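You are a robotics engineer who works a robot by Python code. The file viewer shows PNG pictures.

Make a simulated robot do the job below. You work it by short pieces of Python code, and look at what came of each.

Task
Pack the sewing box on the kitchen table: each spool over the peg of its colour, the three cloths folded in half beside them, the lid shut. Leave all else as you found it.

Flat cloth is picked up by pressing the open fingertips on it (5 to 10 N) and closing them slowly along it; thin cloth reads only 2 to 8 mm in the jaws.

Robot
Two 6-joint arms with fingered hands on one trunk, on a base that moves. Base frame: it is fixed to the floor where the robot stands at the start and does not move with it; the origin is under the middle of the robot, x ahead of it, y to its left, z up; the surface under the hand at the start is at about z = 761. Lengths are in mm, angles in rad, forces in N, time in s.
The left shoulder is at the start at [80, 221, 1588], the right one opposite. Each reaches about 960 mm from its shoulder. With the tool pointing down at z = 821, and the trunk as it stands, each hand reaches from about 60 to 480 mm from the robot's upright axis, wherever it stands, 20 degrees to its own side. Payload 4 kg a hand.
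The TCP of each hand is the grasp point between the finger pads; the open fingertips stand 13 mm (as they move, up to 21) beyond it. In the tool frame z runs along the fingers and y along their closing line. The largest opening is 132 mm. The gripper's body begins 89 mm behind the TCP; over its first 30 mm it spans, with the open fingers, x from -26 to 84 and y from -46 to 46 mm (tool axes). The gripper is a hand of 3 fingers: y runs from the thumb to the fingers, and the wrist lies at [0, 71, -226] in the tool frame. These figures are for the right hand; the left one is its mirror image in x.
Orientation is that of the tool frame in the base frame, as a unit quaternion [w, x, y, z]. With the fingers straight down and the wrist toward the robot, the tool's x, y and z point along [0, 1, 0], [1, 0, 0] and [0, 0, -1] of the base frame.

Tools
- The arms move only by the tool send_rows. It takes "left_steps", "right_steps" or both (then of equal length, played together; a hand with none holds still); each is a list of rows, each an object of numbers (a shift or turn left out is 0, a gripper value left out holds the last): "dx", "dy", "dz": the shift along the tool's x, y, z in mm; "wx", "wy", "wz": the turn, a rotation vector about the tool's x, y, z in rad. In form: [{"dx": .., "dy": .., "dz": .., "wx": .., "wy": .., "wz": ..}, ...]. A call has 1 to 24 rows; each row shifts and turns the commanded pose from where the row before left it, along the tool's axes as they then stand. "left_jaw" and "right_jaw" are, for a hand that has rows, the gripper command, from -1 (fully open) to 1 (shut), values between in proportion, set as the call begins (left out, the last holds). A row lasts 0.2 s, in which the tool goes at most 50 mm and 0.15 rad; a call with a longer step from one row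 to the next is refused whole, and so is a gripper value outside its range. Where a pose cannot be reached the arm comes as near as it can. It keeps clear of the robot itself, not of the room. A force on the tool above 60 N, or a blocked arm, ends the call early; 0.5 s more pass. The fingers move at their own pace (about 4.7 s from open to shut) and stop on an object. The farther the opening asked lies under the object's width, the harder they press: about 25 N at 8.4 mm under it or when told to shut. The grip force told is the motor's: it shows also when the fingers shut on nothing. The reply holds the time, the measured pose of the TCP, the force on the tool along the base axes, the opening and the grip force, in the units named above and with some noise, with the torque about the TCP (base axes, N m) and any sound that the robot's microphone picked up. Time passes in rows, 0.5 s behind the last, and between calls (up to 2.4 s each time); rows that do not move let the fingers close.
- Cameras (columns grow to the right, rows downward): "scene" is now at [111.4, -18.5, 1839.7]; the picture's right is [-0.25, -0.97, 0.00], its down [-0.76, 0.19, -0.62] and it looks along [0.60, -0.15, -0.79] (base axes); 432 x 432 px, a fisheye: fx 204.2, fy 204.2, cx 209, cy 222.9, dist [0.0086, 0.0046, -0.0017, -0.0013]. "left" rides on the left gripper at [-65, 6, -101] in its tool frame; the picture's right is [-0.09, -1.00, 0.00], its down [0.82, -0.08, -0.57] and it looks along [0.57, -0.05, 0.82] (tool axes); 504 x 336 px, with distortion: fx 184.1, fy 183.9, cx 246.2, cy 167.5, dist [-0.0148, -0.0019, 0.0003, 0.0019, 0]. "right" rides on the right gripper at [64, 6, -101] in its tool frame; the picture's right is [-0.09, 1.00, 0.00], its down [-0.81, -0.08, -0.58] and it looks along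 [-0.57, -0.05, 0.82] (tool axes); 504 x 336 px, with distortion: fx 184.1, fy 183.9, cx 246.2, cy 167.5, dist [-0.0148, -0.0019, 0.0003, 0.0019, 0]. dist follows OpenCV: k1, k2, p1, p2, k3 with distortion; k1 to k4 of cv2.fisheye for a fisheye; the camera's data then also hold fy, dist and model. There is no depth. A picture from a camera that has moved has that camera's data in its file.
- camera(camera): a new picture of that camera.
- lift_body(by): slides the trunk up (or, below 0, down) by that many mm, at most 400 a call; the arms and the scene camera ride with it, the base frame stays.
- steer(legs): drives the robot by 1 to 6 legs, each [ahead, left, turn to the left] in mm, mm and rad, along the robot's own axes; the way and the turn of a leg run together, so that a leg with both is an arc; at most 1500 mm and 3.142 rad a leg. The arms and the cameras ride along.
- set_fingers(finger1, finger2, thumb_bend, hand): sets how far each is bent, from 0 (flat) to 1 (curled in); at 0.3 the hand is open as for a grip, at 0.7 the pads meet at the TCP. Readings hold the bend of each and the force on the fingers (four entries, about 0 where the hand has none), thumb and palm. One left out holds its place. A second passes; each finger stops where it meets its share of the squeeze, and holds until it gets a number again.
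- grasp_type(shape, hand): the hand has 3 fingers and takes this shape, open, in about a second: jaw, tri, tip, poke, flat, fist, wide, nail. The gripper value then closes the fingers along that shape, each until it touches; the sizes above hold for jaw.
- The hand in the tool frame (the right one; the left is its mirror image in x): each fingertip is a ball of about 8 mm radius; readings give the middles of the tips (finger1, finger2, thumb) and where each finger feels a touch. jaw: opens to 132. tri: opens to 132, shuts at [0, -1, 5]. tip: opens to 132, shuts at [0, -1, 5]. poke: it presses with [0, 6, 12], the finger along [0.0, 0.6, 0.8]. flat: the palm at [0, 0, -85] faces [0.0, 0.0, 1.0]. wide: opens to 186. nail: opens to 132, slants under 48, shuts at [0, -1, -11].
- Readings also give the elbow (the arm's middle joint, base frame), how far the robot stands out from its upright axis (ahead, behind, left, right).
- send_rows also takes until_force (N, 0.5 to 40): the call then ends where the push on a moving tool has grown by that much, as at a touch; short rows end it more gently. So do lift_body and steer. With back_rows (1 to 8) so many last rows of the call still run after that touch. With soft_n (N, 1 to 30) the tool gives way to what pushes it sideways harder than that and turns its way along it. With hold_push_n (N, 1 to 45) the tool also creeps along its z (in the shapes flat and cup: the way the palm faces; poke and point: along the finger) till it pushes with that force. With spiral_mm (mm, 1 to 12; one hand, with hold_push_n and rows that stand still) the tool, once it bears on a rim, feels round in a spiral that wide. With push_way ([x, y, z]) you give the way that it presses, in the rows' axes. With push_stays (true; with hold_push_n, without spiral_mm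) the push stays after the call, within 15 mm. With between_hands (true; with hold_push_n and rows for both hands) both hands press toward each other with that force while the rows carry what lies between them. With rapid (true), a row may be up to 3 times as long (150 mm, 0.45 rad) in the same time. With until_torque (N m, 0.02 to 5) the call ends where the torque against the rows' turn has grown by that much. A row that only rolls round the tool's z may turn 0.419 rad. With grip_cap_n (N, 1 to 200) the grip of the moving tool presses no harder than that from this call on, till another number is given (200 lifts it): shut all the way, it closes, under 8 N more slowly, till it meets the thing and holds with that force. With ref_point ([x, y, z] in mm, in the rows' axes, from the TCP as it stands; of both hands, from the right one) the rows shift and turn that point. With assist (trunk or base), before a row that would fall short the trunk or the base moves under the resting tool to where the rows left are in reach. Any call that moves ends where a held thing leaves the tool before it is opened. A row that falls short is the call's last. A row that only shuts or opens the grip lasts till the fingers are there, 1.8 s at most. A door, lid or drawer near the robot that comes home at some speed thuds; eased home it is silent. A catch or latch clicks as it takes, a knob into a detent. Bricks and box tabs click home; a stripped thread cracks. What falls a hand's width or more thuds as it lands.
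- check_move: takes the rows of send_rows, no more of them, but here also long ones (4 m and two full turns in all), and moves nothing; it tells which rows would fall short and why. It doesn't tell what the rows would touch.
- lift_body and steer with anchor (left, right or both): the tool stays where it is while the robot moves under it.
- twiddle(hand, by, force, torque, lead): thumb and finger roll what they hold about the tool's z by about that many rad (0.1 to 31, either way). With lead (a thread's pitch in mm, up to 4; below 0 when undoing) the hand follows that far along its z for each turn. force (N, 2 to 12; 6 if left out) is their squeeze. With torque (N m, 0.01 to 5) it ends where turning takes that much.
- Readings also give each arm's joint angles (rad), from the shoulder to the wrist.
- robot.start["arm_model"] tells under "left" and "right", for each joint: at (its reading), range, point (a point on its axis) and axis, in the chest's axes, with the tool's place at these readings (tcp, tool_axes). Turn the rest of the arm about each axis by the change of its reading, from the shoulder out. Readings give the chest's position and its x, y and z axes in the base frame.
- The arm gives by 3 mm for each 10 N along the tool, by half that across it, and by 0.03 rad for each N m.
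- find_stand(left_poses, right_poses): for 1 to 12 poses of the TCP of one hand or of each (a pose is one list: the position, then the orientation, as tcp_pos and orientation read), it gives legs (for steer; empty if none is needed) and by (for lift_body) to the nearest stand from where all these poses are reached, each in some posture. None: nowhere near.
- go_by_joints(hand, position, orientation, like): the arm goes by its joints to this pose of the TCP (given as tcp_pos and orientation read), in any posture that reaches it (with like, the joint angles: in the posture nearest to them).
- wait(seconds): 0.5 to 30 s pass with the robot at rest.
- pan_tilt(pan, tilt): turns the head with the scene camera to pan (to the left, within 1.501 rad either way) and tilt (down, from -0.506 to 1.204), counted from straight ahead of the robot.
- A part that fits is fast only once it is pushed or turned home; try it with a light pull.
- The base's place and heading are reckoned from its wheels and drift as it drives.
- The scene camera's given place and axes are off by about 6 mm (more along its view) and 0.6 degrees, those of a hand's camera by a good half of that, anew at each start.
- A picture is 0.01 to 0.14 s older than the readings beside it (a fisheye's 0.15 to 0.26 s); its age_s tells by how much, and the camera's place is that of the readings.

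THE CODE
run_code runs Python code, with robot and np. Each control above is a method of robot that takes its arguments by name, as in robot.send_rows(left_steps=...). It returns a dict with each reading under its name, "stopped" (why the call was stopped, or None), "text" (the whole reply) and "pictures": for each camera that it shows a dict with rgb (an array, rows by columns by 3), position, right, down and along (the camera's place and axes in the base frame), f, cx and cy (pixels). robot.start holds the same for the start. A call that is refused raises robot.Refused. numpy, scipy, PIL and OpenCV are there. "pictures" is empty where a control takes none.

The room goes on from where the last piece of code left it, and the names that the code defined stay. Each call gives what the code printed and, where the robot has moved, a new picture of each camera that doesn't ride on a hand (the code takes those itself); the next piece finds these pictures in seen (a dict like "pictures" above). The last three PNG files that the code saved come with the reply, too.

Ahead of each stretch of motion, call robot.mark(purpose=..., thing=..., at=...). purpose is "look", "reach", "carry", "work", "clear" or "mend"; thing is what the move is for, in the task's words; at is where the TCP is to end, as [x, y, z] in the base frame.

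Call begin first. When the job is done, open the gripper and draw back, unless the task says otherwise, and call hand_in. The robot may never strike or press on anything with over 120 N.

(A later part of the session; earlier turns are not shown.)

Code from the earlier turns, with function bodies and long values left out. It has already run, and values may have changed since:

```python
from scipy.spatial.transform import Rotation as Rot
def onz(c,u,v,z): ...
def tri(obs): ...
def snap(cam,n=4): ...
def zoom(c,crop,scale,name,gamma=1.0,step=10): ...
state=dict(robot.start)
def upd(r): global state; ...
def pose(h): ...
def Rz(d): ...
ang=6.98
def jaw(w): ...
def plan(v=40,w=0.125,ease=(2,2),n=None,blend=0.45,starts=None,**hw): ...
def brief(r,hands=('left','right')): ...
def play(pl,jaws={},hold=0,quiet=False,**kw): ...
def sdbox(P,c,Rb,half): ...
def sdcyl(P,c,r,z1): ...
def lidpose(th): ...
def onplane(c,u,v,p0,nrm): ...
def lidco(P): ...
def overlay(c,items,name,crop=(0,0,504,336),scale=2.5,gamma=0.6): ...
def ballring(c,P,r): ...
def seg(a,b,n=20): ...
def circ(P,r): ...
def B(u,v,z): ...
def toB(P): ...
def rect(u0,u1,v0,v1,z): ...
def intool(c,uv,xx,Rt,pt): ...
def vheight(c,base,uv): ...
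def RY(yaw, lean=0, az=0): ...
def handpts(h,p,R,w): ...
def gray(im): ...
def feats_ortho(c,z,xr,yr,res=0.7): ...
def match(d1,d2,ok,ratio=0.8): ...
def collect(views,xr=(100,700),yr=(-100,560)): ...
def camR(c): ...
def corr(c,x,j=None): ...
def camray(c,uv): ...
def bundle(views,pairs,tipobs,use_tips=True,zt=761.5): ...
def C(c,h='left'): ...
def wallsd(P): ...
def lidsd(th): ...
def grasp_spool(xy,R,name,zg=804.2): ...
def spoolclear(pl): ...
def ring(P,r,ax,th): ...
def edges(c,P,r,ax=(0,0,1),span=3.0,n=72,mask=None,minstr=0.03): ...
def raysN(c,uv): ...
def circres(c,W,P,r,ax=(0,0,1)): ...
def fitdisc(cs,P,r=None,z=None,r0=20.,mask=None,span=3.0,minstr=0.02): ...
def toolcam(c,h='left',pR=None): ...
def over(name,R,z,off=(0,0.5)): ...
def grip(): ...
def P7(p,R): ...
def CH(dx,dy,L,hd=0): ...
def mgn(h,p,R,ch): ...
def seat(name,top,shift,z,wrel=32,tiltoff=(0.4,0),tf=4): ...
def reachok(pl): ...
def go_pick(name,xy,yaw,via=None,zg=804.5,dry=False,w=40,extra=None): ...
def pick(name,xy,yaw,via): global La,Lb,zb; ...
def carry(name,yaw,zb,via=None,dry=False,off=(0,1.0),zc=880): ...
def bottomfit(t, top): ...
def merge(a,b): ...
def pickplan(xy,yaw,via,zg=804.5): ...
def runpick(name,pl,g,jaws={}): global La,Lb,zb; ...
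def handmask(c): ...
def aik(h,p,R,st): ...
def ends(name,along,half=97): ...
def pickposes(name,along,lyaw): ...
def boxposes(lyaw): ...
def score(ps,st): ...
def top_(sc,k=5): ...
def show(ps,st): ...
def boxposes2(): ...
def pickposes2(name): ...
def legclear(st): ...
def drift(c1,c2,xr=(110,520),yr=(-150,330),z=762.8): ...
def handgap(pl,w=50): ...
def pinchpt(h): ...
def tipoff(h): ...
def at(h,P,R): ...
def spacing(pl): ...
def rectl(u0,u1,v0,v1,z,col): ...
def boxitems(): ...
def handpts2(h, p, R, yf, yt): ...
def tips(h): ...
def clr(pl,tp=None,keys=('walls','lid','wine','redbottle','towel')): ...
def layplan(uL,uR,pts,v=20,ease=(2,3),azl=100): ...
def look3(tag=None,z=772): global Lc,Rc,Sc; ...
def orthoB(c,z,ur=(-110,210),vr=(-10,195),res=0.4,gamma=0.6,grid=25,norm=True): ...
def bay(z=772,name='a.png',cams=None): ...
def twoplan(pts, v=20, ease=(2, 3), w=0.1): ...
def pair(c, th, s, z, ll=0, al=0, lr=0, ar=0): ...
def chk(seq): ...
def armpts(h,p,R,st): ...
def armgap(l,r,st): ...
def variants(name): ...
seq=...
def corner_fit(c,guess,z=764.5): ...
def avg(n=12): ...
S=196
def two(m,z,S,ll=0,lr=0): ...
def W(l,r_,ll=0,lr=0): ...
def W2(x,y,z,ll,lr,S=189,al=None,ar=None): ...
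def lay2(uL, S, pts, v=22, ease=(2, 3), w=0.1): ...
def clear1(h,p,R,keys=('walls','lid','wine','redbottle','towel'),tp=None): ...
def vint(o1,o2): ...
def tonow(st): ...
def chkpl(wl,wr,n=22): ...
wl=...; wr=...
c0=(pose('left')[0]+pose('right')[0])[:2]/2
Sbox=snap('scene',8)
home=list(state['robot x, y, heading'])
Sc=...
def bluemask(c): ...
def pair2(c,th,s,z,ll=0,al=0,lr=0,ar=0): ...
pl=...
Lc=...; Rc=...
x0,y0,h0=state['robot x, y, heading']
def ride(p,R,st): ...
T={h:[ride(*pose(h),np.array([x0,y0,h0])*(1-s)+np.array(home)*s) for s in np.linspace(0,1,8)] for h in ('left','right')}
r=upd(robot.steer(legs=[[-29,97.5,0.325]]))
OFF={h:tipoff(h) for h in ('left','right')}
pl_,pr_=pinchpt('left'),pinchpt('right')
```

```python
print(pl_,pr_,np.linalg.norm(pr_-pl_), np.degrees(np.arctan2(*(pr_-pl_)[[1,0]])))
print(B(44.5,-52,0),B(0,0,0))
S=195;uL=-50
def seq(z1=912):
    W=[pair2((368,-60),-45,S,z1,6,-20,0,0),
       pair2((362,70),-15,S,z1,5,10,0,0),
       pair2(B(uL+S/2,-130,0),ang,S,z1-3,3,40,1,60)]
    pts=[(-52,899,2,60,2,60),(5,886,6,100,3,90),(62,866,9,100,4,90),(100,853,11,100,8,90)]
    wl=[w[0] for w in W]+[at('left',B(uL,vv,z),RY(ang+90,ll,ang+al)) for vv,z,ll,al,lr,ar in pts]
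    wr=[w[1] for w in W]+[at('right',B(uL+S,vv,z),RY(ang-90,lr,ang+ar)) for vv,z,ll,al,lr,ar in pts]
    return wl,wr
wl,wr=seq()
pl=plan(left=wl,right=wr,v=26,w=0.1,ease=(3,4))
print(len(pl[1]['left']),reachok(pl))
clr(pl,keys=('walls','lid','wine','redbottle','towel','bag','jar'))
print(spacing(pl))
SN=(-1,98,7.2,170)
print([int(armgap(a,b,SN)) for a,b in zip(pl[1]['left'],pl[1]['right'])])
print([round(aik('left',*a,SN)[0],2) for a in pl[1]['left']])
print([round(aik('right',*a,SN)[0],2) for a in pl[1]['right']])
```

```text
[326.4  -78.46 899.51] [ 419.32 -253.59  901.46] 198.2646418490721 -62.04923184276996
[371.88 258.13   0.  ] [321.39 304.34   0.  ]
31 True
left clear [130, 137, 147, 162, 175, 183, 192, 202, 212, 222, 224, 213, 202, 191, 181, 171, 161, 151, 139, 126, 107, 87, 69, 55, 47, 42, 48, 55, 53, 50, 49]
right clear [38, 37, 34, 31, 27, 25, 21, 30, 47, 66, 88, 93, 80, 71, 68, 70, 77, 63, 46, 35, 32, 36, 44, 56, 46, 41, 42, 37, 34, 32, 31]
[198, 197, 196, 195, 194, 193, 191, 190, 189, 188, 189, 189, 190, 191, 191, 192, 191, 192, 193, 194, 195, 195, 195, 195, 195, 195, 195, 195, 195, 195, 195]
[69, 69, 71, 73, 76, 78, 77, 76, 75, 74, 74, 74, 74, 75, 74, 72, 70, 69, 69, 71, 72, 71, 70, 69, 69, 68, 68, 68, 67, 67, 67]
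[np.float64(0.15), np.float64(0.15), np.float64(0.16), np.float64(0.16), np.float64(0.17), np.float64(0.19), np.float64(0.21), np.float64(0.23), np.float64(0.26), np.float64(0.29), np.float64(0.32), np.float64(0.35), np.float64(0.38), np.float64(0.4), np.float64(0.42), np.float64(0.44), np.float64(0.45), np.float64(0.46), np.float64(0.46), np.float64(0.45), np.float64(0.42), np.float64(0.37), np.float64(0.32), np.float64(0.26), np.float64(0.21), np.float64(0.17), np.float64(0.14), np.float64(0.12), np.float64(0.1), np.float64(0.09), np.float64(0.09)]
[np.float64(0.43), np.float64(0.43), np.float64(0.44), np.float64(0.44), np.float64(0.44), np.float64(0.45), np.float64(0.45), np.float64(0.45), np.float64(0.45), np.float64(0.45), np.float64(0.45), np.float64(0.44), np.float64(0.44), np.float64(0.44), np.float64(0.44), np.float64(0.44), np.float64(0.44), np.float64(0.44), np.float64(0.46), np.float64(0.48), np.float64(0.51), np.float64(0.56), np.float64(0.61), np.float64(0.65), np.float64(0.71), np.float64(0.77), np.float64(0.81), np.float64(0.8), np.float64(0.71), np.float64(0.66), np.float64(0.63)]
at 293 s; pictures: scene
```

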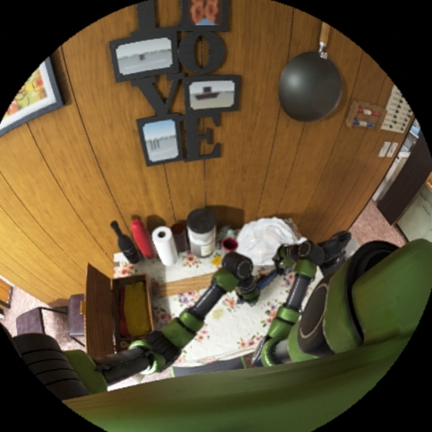

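```python
from scipy.interpolate import PchipInterpolator as PI
cE=B(uL+98,-130,0)
K=np.array([[c0[0] if False else (pl_[0]+pr_[0])/2,(pl_[1]+pr_[1])/2,-62.05,198,900.5,7,-36,0],
            [360,-70,-47,197,909,6,-15,0],
            [356,60,-17,196.5,912,5,10,0],
            [cE[0],cE[1],ang,196,908,3,45,1]])
f=PI([0,1,2.2,3.4],K)
S=196
W=[pair2(k[:2],k[2],k[3],k[4],k[5],k[6],k[7],60) for k in f(np.linspace(0,3.4,9)[1:])]
pts=[(-52,899,2,60,2,60),(5,886,6,100,3,90),(62,866,9,100,4,90),(100,852,11,100,8,90)]
wl=[w[0] for w in W]+[at('left',B(uL,vv,z),RY(ang+90,ll,ang+al)) for vv,z,ll,al,lr,ar in pts]
wr=[w[1] for w in W]+[at('right',B(uL+S,vv,z),RY(ang-90,lr,ang+ar)) for vv,z,ll,al,lr,ar in pts]
pl=plan(left=wl,right=wr,v=26,w=0.1,ease=(3,5))
print(len(pl[1]['left']),reachok(pl))
clr(pl,keys=('walls','lid','wine','redbottle','towel','bag','jar'))
print(spacing(pl))
print([int(np.linalg.norm(a[0]-b[0])) for a,b in zip(pl[1]['left'][1:],pl[1]['left'][:-1])])
print([int(np.linalg.norm(a[0]-b[0])) for a,b in zip(pl[1]['right'][1:],pl[1]['right'][:-1])])
print(np.degrees(Rot.from_matrix(pose('left')[1]@W[0][0][1].T).as_rotvec()),np.degrees(Rot.from_matrix(pose('right')[1]@W[0][1][1].T).as_rotvec()))
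```

```text
31 True
left clear [131, 139, 152, 170, 182, 191, 201, 211, 221, 230, 219, 209, 198, 188, 178, 168, 159, 149, 137, 121, 100, 80, 63, 51, 44, 43, 52, 56, 52, 49, 48]
right clear [38, 38, 38, 35, 32, 30, 27, 36, 52, 71, 93, 93, 81, 75, 73, 76, 78, 57, 40, 32, 32, 38, 48, 52, 43, 43, 39, 35, 32, 30, 29]
[199, 198, 198, 197, 197, 196, 196, 196, 196, 196, 196, 196, 196, 196, 196, 196, 196, 196, 196, 196, 196, 196, 196, 196, 196, 196, 196, 196, 196, 196, 196]
[10, 15, 19, 18, 17, 15, 14, 13, 12, 12, 11, 11, 12, 12, 12, 13, 14, 16, 21, 24, 25, 25, 25, 25, 25, 21, 17, 12, 8, 4]
[12, 19, 25, 25, 25, 25, 25, 25, 25, 25, 25, 25, 25, 25, 25, 25, 25, 25, 25, 25, 25, 25, 25, 25, 25, 21, 16, 12, 8, 4]
[-0.52 -0.09 -5.33] [ 0.05 -0.16 -4.93]
at 293 s; pictures: scene
```

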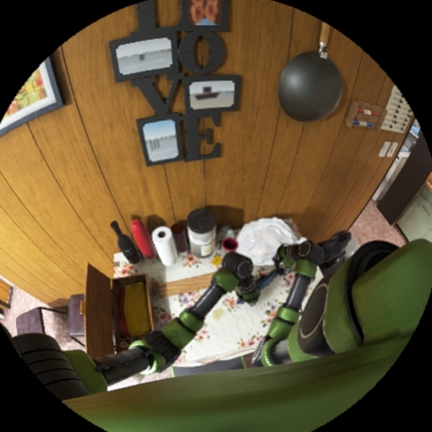

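```python
robot.mark(purpose='carry',thing='blue cloth',at=[float(x) for x in B(uL,100,852)])
pl=plan(left=wl[:8],right=wr[:8],v=26,w=0.1,ease=(3,2))
print(len(pl[1]['left']))
r=play(pl)
if not r['stopped']:
    print(np.linalg.norm(pinchpt('left')-pinchpt('right')))
    pl=plan(left=wl[8:],right=wr[8:],v=22,w=0.1,ease=(2,4))
    r=play(pl)
print(toB(pinchpt('left')),toB(pinchpt('right')))
look3()
```

```text
20
t 298.5 stopped: None
  left p [287.7, 164.1, 911.6] F [0.0, -0.6, 0.2] T [0.09, -0.01, 0.01] w 0.6 grip 25.2 ff [0.0, 0.1, 0.1, 0.1, 0.1, 0.0] q [-0.555, -0.34, 0.0, 2.279, 0.534, -1.522, 2.199]
  right p [480.9, 197.7, 910.9] F [-0.1, 0.5, -0.1] T [-0.09, 0.0, -0.01] w 1.2 grip 24.4 ff [0.0, 0.0, 0.0, 0.0, 0.1, 0.0] q [-0.424, 0.206, 0.0, 1.702, 0.637, -1.555, 2.1]
  TEXT: ["left joints allow a turn about the tool's z of: [0.698, -0.698]", "right joints allow a turn about the tool's z of: [0.873, -0.698]"]
  err left [-0.38  0.2   0.55] [-0.04 -0.05 -0.1 ]
  err right [-0.59 -0.12  0.21] [ 0.31 -0.   -0.21]
195.17457468940557
t 302.4 stopped: None
  left p [259.9, 392.3, 853.8] F [-0.4, -0.2, 0.5] T [0.05, -0.12, -0.01] w 0.6 grip 24.8 ff [0.1, 0.0, 0.0, 0.0, 0.1, 0.0] q [0.279, -0.396, 0.0, 2.171, 0.51, -1.909, 1.445]
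  right p [453.1, 426.0, 853.9] F [0.1, 0.7, 0.1] T [-0.13, 0.0, -0.01] w 1.2 grip 24.7 ff [0.0, 0.0, 0.1, 0.0, 0.0, 0.0] q [-0.756, 0.539, 0.0, 1.005, 0.686, -1.019, 2.11]
  TEXT: ["left joints allow a turn about the tool's z of: [0.175, 0.0]", "right joints allow a turn about the tool's z of: [0.524, -0.873]"]
  err left [-0.5   0.49 -0.38] [-0.03  0.07  0.05]
  err right [-0.51  0.25 -1.37] [-0.29 -0.18  0.25]
[-50.09 100.54 851.61] [145.35 100.21 850.51]
at 302 s; pictures: scene, a.png, b.png, c.png
```

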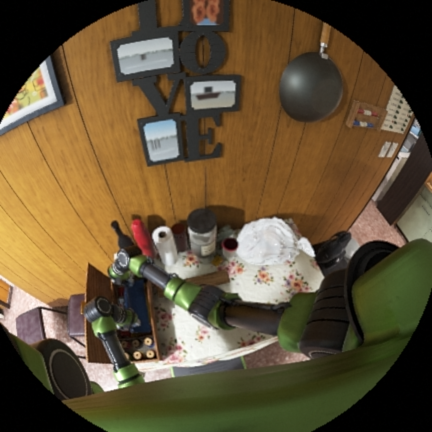

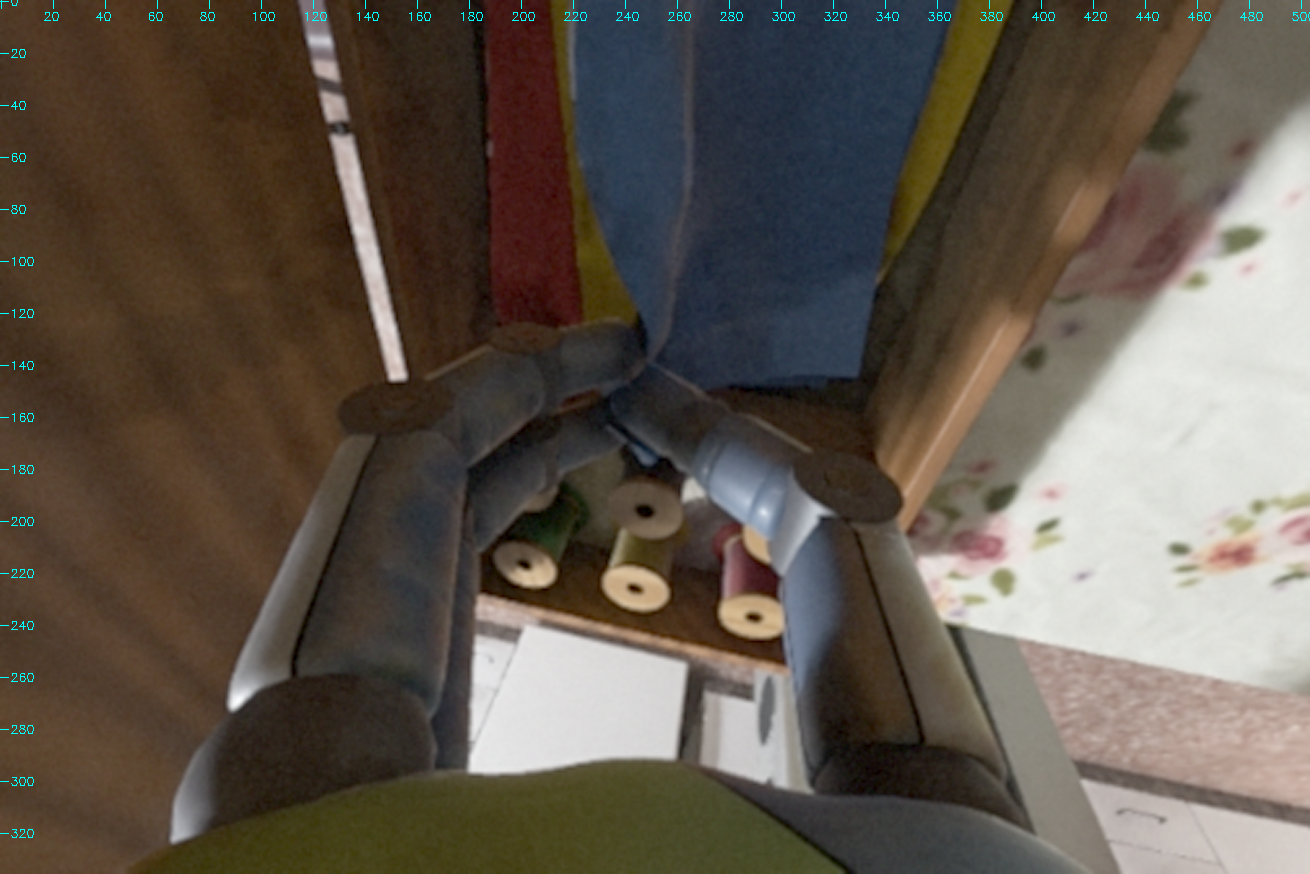

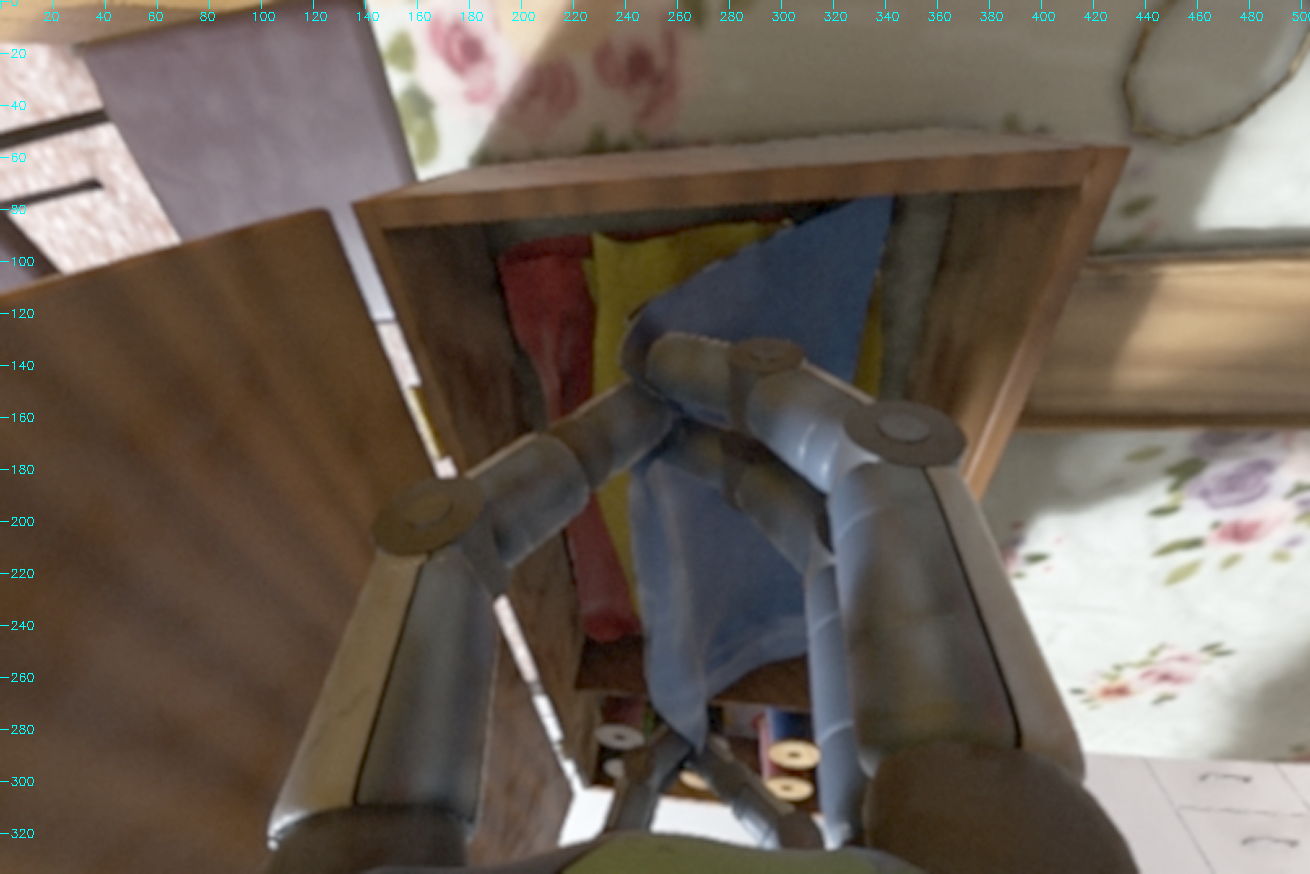

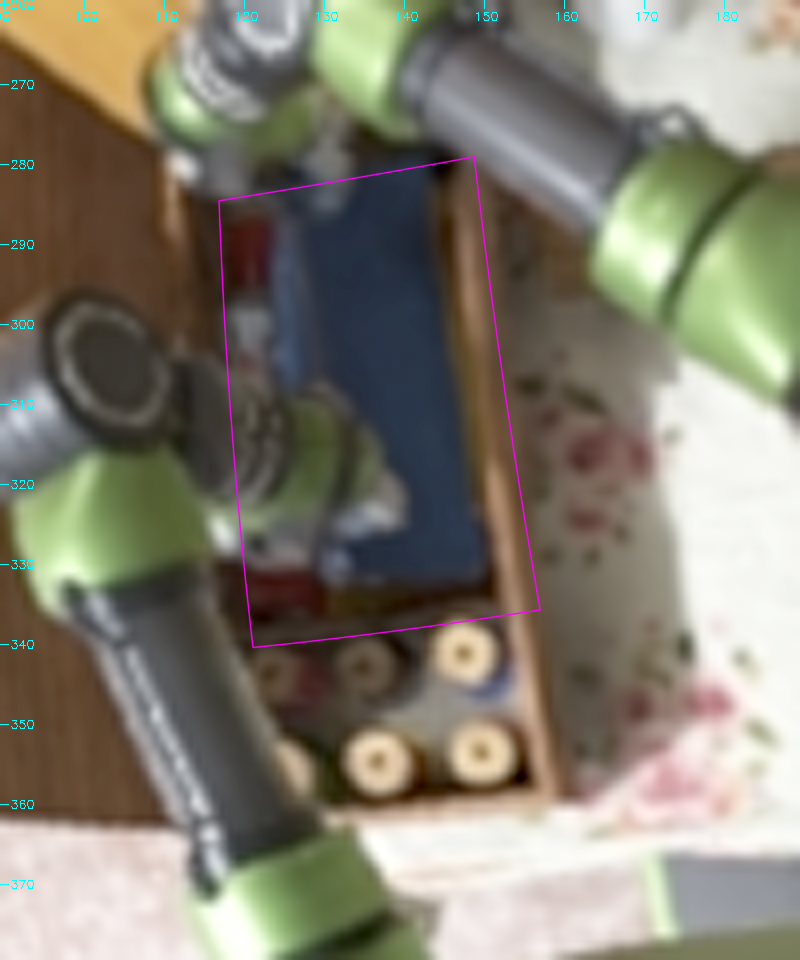

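```python
for z in (780,790,800,810):
    print(z,toB(onz(Lc,(331,144),z)),toB(onz(Lc,(362,5),z)),toB(onz(Lc,(347,70),z)),toB(onz(Rc,(343,75),z)),toB(onz(Rc,(330,130),z)))
zoom(Lc,(200,0,400,200),5,'a.png',0.55,10);zoom(Rc,(180,50,380,280),5,'b.png',0.55,10)
def test(pts):
    pl=lay2(uL,S,pts,v=12,ease=(2,3))
    print(len(pl[1]['left']),reachok(pl));clr(pl,keys=('walls','lid'));
    last=(None,{h:[pl[1][h][-1]] for h in pl[1]});clr(last,(21,-21),keys=('walls','lid'));clr(last,(21,-21),keys=('towel','redbottle','wine'))
    return pl
pl=test([(112,828,13,100,11,90),(120,806,15,100,13,90)])
pl=test([(114,828,13,100,11,90),(124,804,17,100,15,90)])
```

```text
Traceback (most recent call last):
  File "code173", line 2, in <module>
    print(z,toB(onz(Lc,(331,144),z)),toB(onz(Lc,(362,5),z)),toB(onz(Lc,(347,70),z)),toB(onz(Rc,(343,75),z)),toB(onz(Rc,(330,130),z)))
                ~~~^^^^^^^^^^^^^^^^
TypeError: onz() missing 1 required positional argument: 'z'
at 302 s; pictures: none, as the robot has not moved
```

```python
for z in (780,790,800,810):
    print(z,toB(onz(Lc,331,144,z)),toB(onz(Lc,362,5,z)),toB(onz(Lc,347,70,z)),toB(onz(Rc,343,75,z)),toB(onz(Rc,330,130,z)))
zoom(Lc,(200,0,400,200),5,'a.png',0.55,10);zoom(Rc,(180,50,380,280),5,'b.png',0.55,10)
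def test(pts):
    pl=lay2(uL,S,pts,v=12,ease=(2,3))
    print(len(pl[1]['left']),reachok(pl));clr(pl,keys=('walls','lid'));
    last=(None,{h:[pl[1][h][-1]] for h in pl[1]});clr(last,(21,-21),keys=('walls','lid'));clr(last,(21,-21),keys=('towel','redbottle','wine'))
    return pl
pl=test([(112,828,13,100,11,90),(120,806,15,100,13,90)])
pl=test([(114,828,13,100,11,90),(124,804,17,100,15,90)])
```

```text
780 [-68.05  20.56 780.  ] [ 37.48  35.97 780.  ] [ -2.22  30.7  780.  ] [180.55  32.   780.  ] [132.53  34.06 780.  ]
790 [-63.27  23.9  790.  ] [ 36.27  38.44 790.  ] [ -1.17  33.47 790.  ] [182.27  35.19 790.  ] [137.02  37.12 790.  ]
800 [-58.49  27.25 800.  ] [ 35.06  40.91 800.  ] [ -0.13  36.24 800.  ] [183.99  38.38 800.  ] [141.51  40.19 800.  ]
810 [-53.72  30.59 810.  ] [ 33.85  43.38 810.  ] [  0.91  39.01 810.  ] [185.71  41.56 810.  ] [146.01  43.26 810.  ]
7 True
left clear [44, 39, 31, 24, 21, 19, 18]
right clear [27, 25, 23, 22, 22, 22, 22]
left clear [19]
right clear [14]
left clear [244]
right clear [54]
7 True
left clear [44, 39, 31, 24, 20, 18, 18]
right clear [27, 25, 23, 22, 22, 22, 21]
left clear [18]
right clear [11]
left clear [244]
right clear [54]
at 302 s; pictures: scene, a.png, b.png
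```

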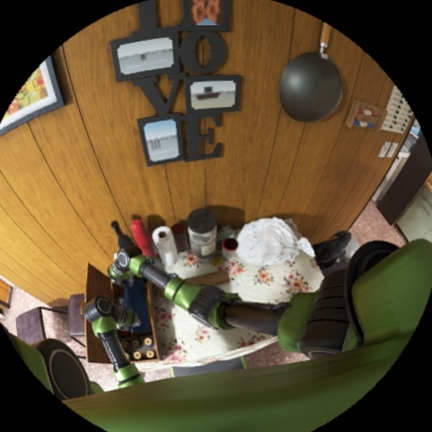

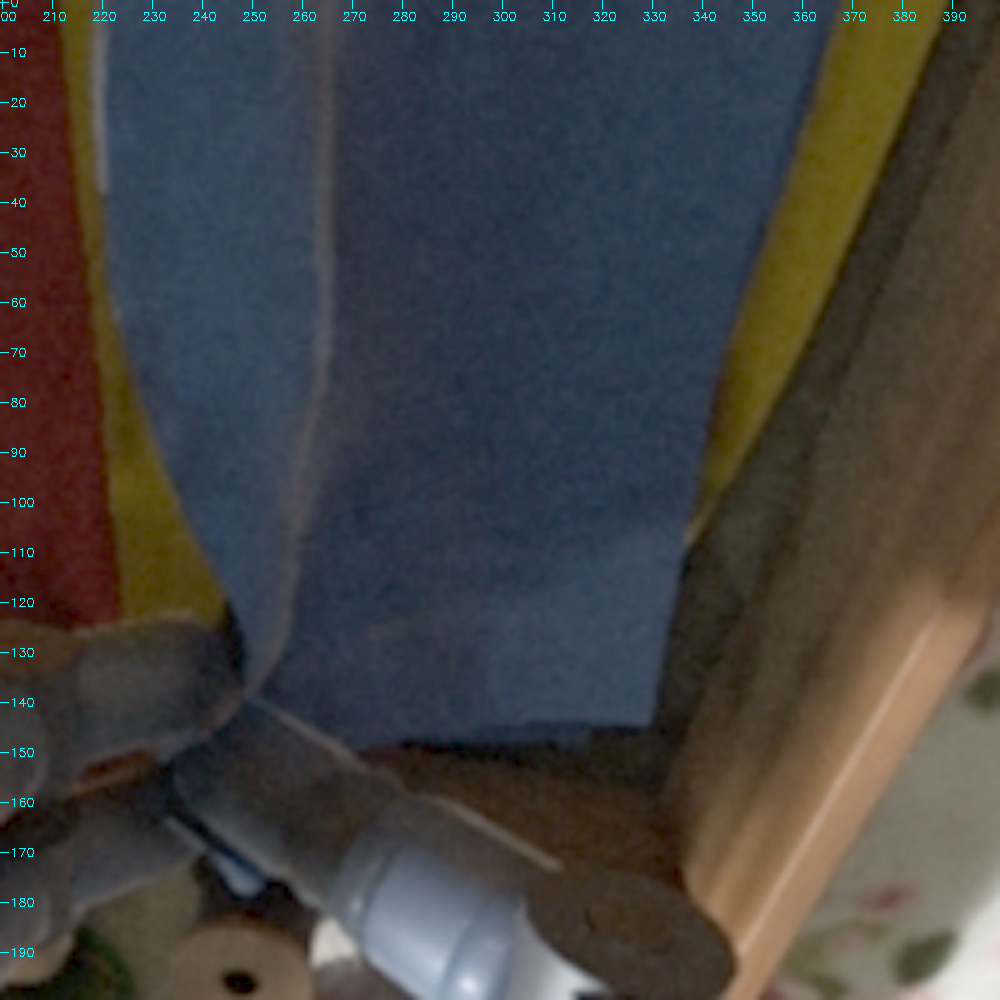

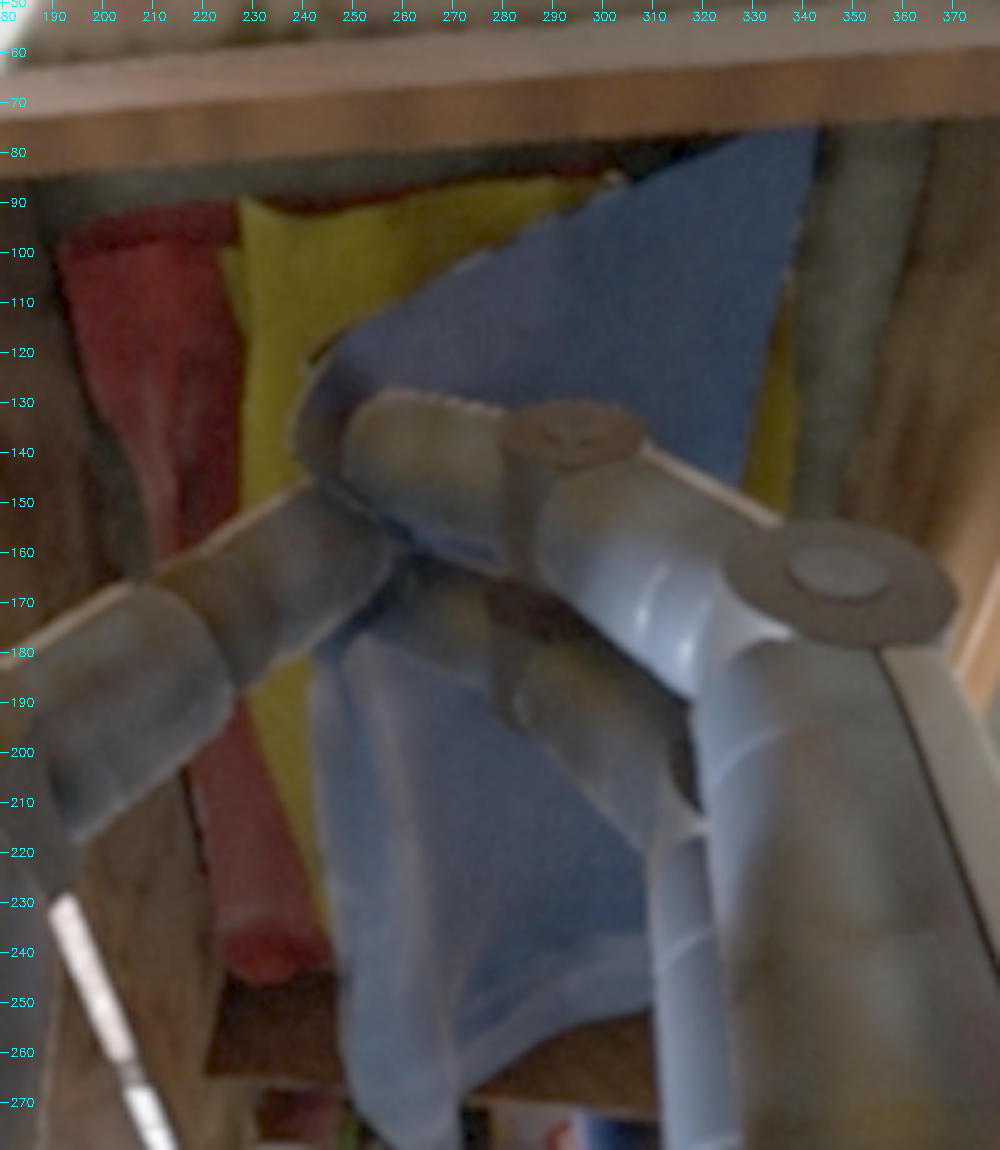

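```python
robot.mark(purpose='carry',thing='blue cloth',at=[float(x) for x in B(uL-2,126,805)])
uL=-52;S=195
pl=test([(116,830,14,100,12,90),(126,805,17,100,15,90)])
r=play(pl)
print(toB(pinchpt('left')),toB(pinchpt('right')))
look3()
```

```text
7 True
left clear [44, 39, 31, 23, 19, 17, 16]
right clear [28, 26, 26, 25, 24, 22, 20]
left clear [16]
right clear [10]
left clear [246]
right clear [57]
t 304.4 stopped: None
  left p [255.3, 416.3, 807.0] F [-0.4, 0.0, 0.8] T [0.01, -0.11, -0.02] w 0.6 grip 24.8 ff [0.0, 0.0, 0.0, 0.0, 0.0, 0.0] q [0.279, -0.393, 0.0, 2.035, 0.387, -1.787, 1.368]
  right p [447.6, 450.1, 809.0] F [-0.6, 0.5, 0.7] T [-0.13, -0.12, -0.06] w 1.2 grip 25.0 ff [0.0, 0.1, 0.0, 0.0, 0.0, 0.0] q [-0.757, 0.59, 0.0, 0.742, 0.953, -0.82, 1.831]
  TEXT: ["left joints allow a turn about the tool's z of: [0.349, 0.0]", "right joints allow a turn about the tool's z of: [0.698, -0.524]"]
  err left [-0.01 -0.89  0.43] [-0.08  0.04  0.1 ]
  err right [ 0.07 -0.66  0.21] [-0.16  0.1   0.09]
[-51.78 125.12 805.4 ] [142.79 125.26 805.07]
at 304 s; pictures: scene, a.png, b.png, c.png
```

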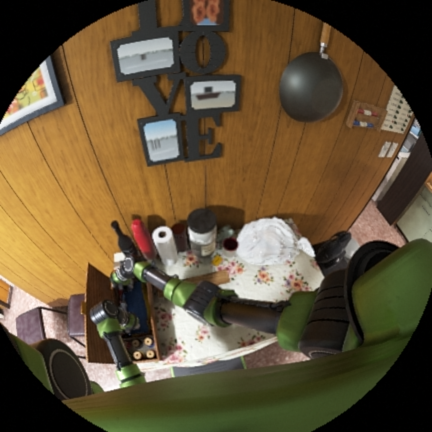

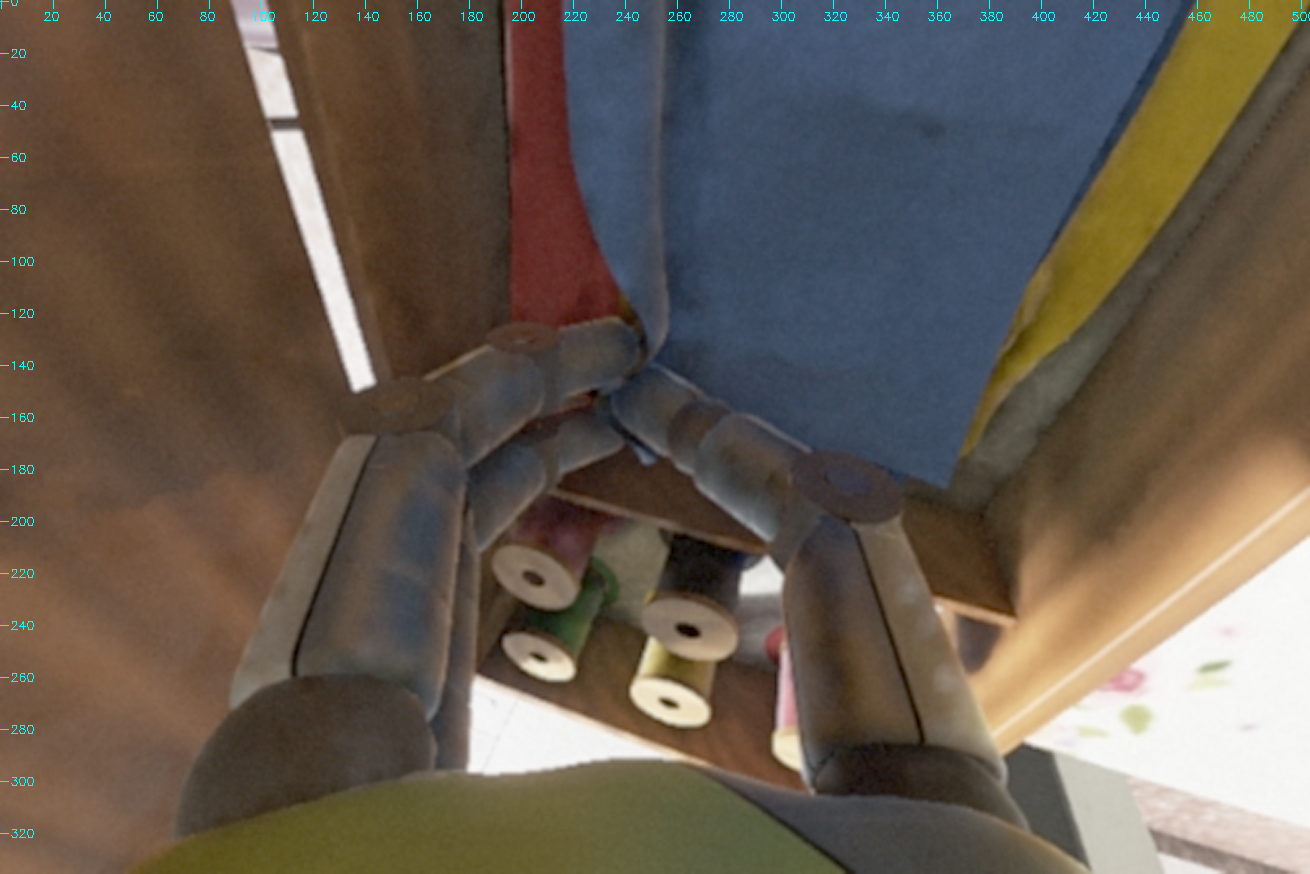

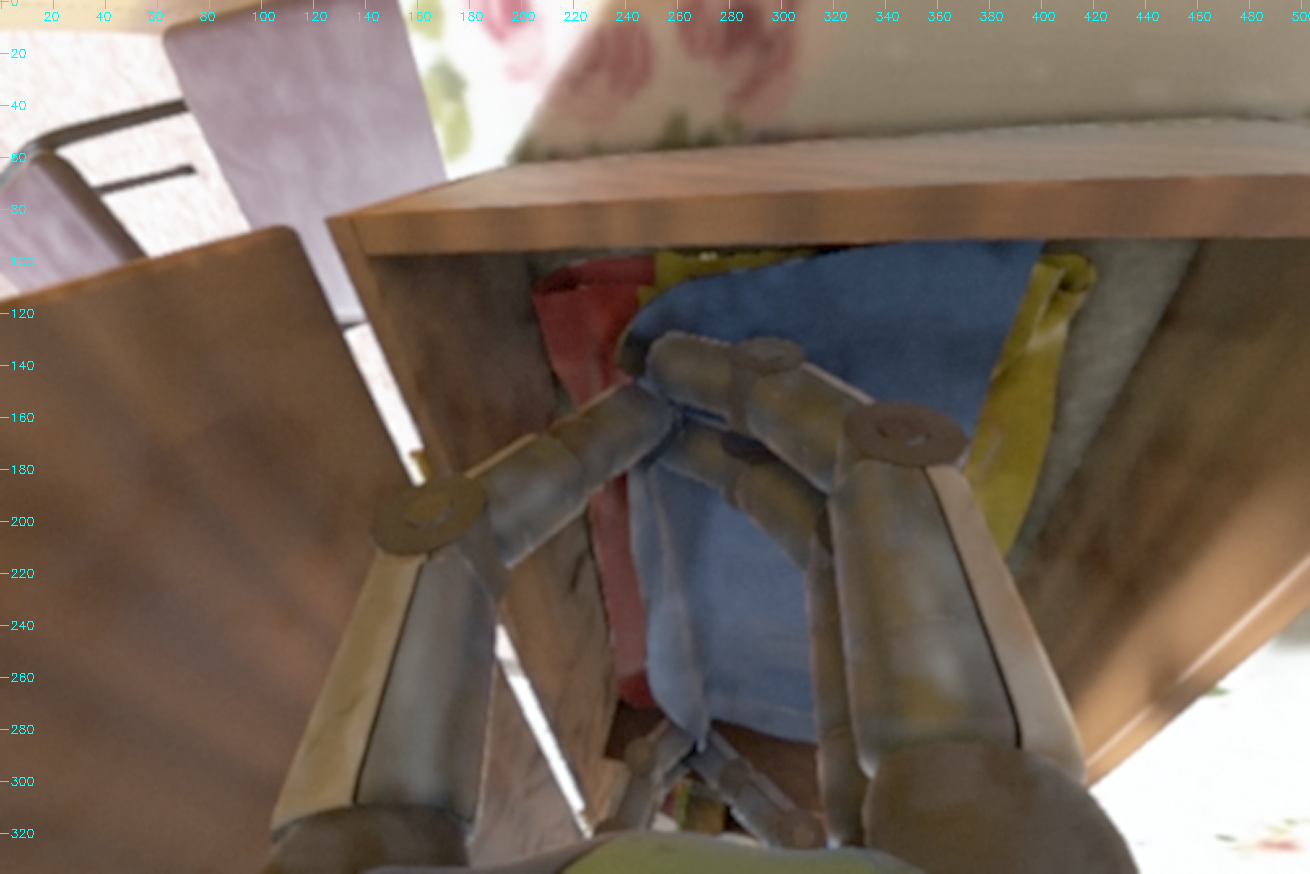

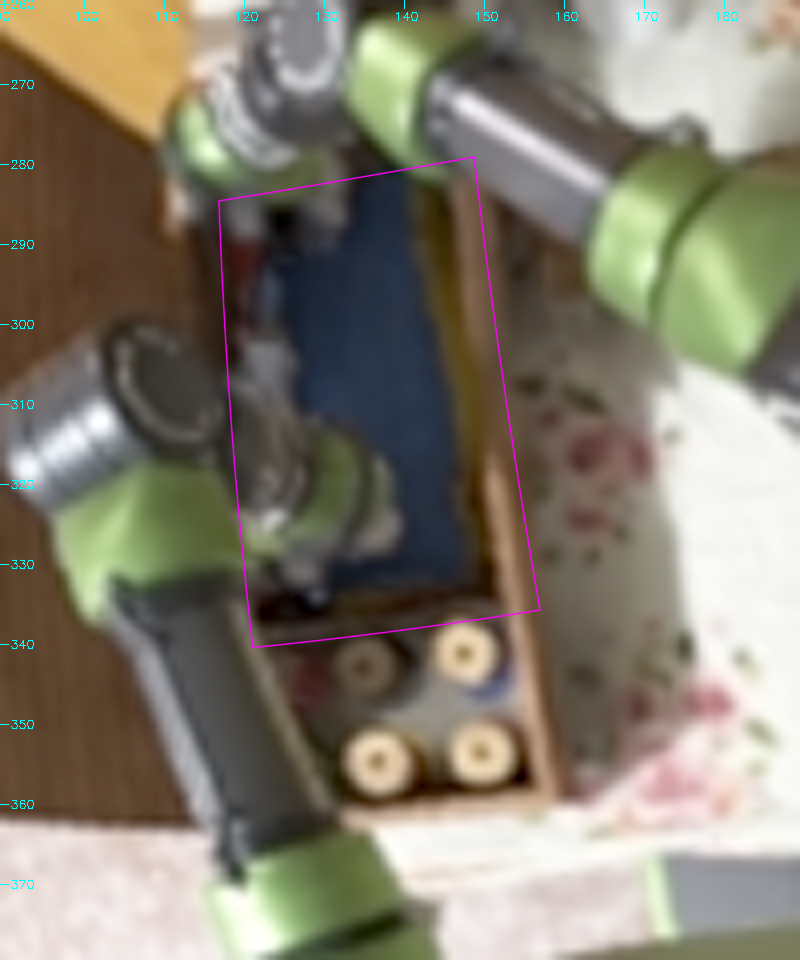

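```python
pl=lay2(uL,S,[(125,815,17,100,15,90),(116,845,15,100,13,90),(88,888,8,90,8,90)],v=16,ease=(4,3))
print(len(pl[1]['left']),reachok(pl));clr(pl,(21,-21),keys=('walls','lid'));clr(pl,(21,-21),keys=('towel','redbottle','wine'))
st,T=pl
pl2=(st,{h:[st[h]]*2+list(T[h]) for h in T})
if reachok(pl):
    robot.mark(purpose='clear',thing='blue cloth',at=[float(x) for x in T['left'][-1][0]])
    r=play(pl2,jaws={'left':jaw(26),'right':jaw(26)})
    look3()
```

```text
10 True
left clear [17, 18, 23, 31, 39, 48, 57, 63, 67, 69]
right clear [11, 13, 16, 21, 27, 34, 42, 49, 54, 56]
left clear [246, 246, 246, 246, 247, 248, 249, 250, 251, 252]
right clear [57, 57, 57, 57, 56, 56, 56, 56, 56, 56]
t 308.1 stopped: None
  left p [259.4, 380.0, 890.3] F [-0.8, -0.2, 0.2] T [0.03, -0.14, -0.02] w 24.8 grip 0.2 ff [0.0, 0.0, 0.1, 0.1, 0.0, 0.1] q [0.29, -0.408, 0.0, 2.281, 0.586, -1.979, 1.489]
  right p [451.8, 413.3, 890.7] F [0.3, 0.6, -0.6] T [-0.08, 0.05, -0.02] w 26.4 grip 0.1 ff [0.0, 0.1, 0.0, 0.0, 0.0, 0.1] q [-0.74, 0.492, 0.0, 1.187, 0.658, -1.131, 2.194]
  TEXT: ["left joints allow a turn about the tool's z of: [0.0, 0.0]", "right joints allow a turn about the tool's z of: [0.524, -1.571]"]
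  err left [-0.36  0.24 -0.16] [-0.08  0.1  -0.19]
  err right [-0.29 -0.17 -0.57] [0.14 0.32 0.05]
at 308 s; pictures: scene, a.png, b.png, c.png
```

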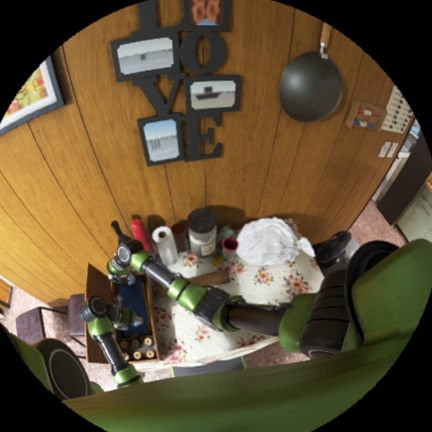

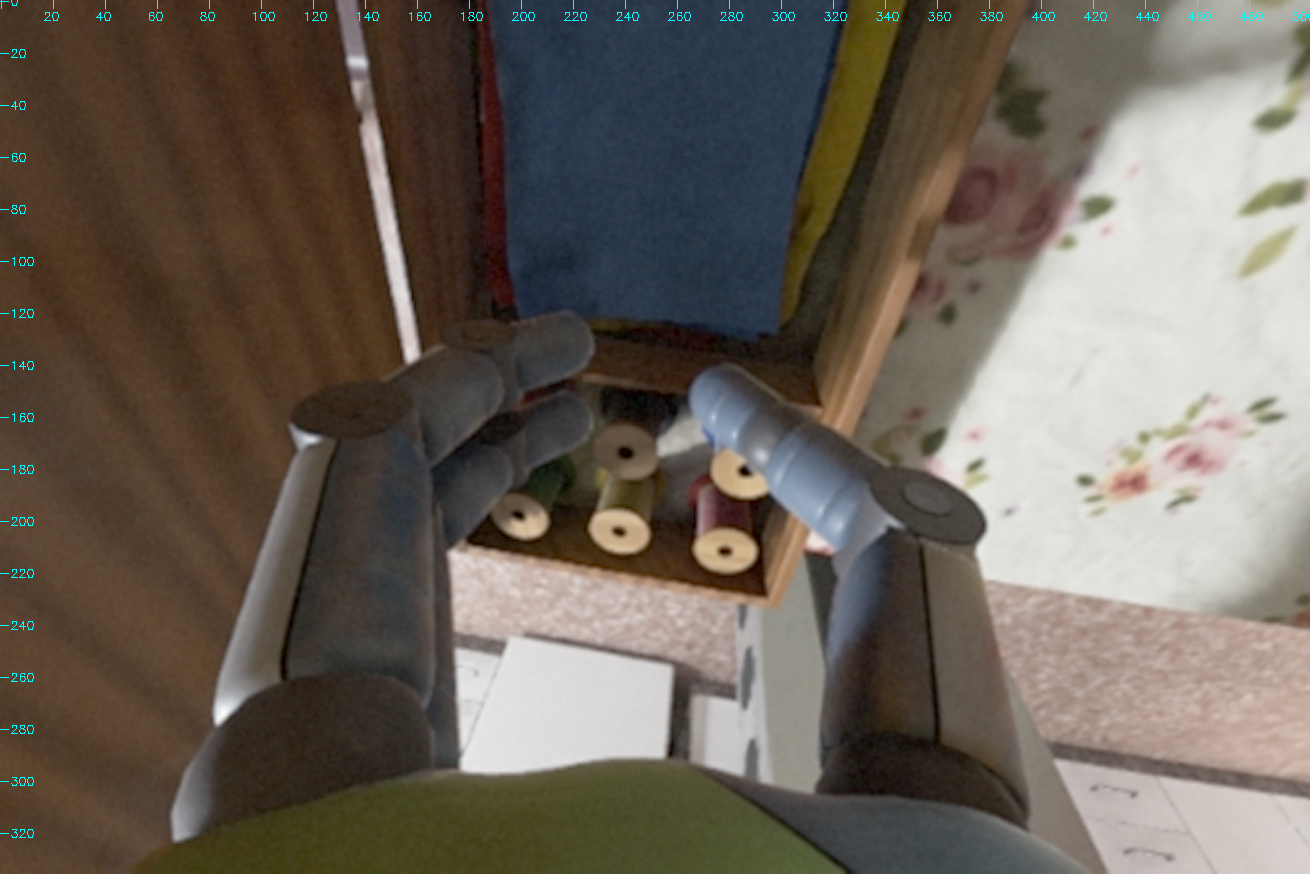

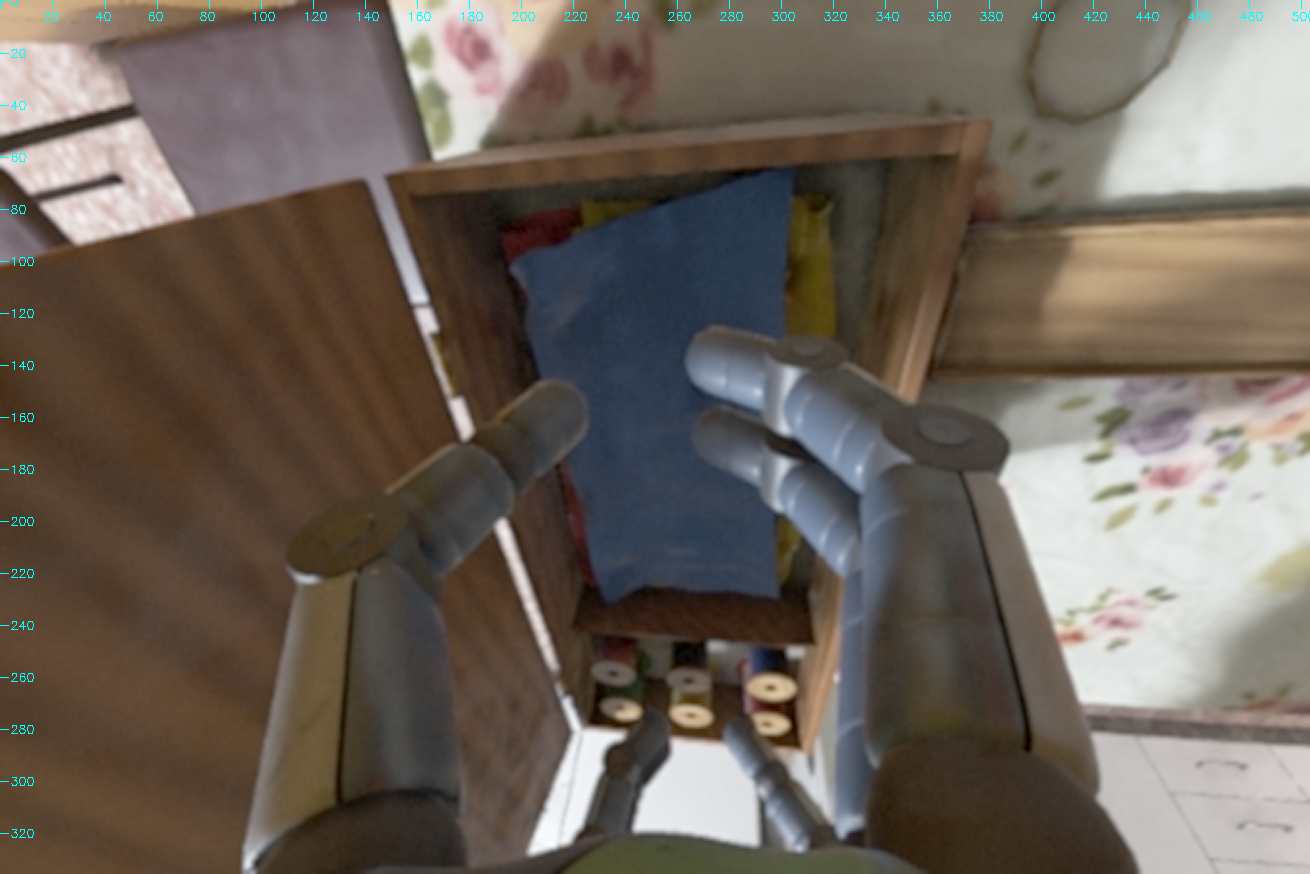

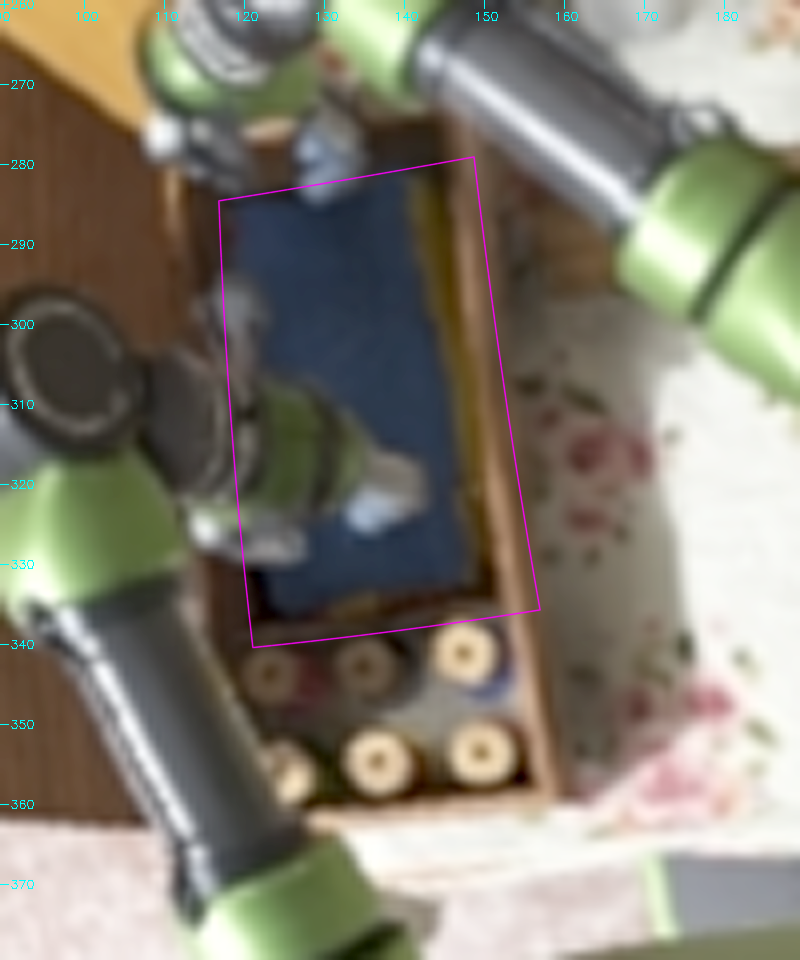

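```python
Lc=C(snap('left',8));Rc=C(snap('right',8),'right')
zoom(Lc,(170,0,350,160),6,'a.png',0.5,10);zoom(Rc,(180,50,340,250),5,'b.png',0.5,10)
print('left top corner',(lambda t:(toB(t[0]),t[1]))(tri([(Lc,299,127.5),(Rc,299,229)])))
print('left fold',(lambda t:(toB(t[0]),t[1]))(tri([(Lc,200,124),(Rc,234,230)])))
for z in (785,795,805):
    print(z,toB(onz(Rc,305,64,z)),toB(onz(Rc,196,102,z)))
bay(792,'c.png')
```

```text
left top corner (array([-68.71,  33.25, 784.74]), [array([0.1, 0. ]), array([-0.1, -0. ])])
left fold (array([-78.69, 150.19, 788.68]), [array([ 1.5, -0. ]), array([-1. ,  0.3])])
785 [183.1   46.74 785.  ] [153.17 164.07 785.  ]
795 [184.32  48.04 795.  ] [155.86 159.63 795.  ]
805 [185.55  49.34 805.  ] [158.55 155.19 805.  ]
at 308 s; pictures: a.png, b.png, c.png
```

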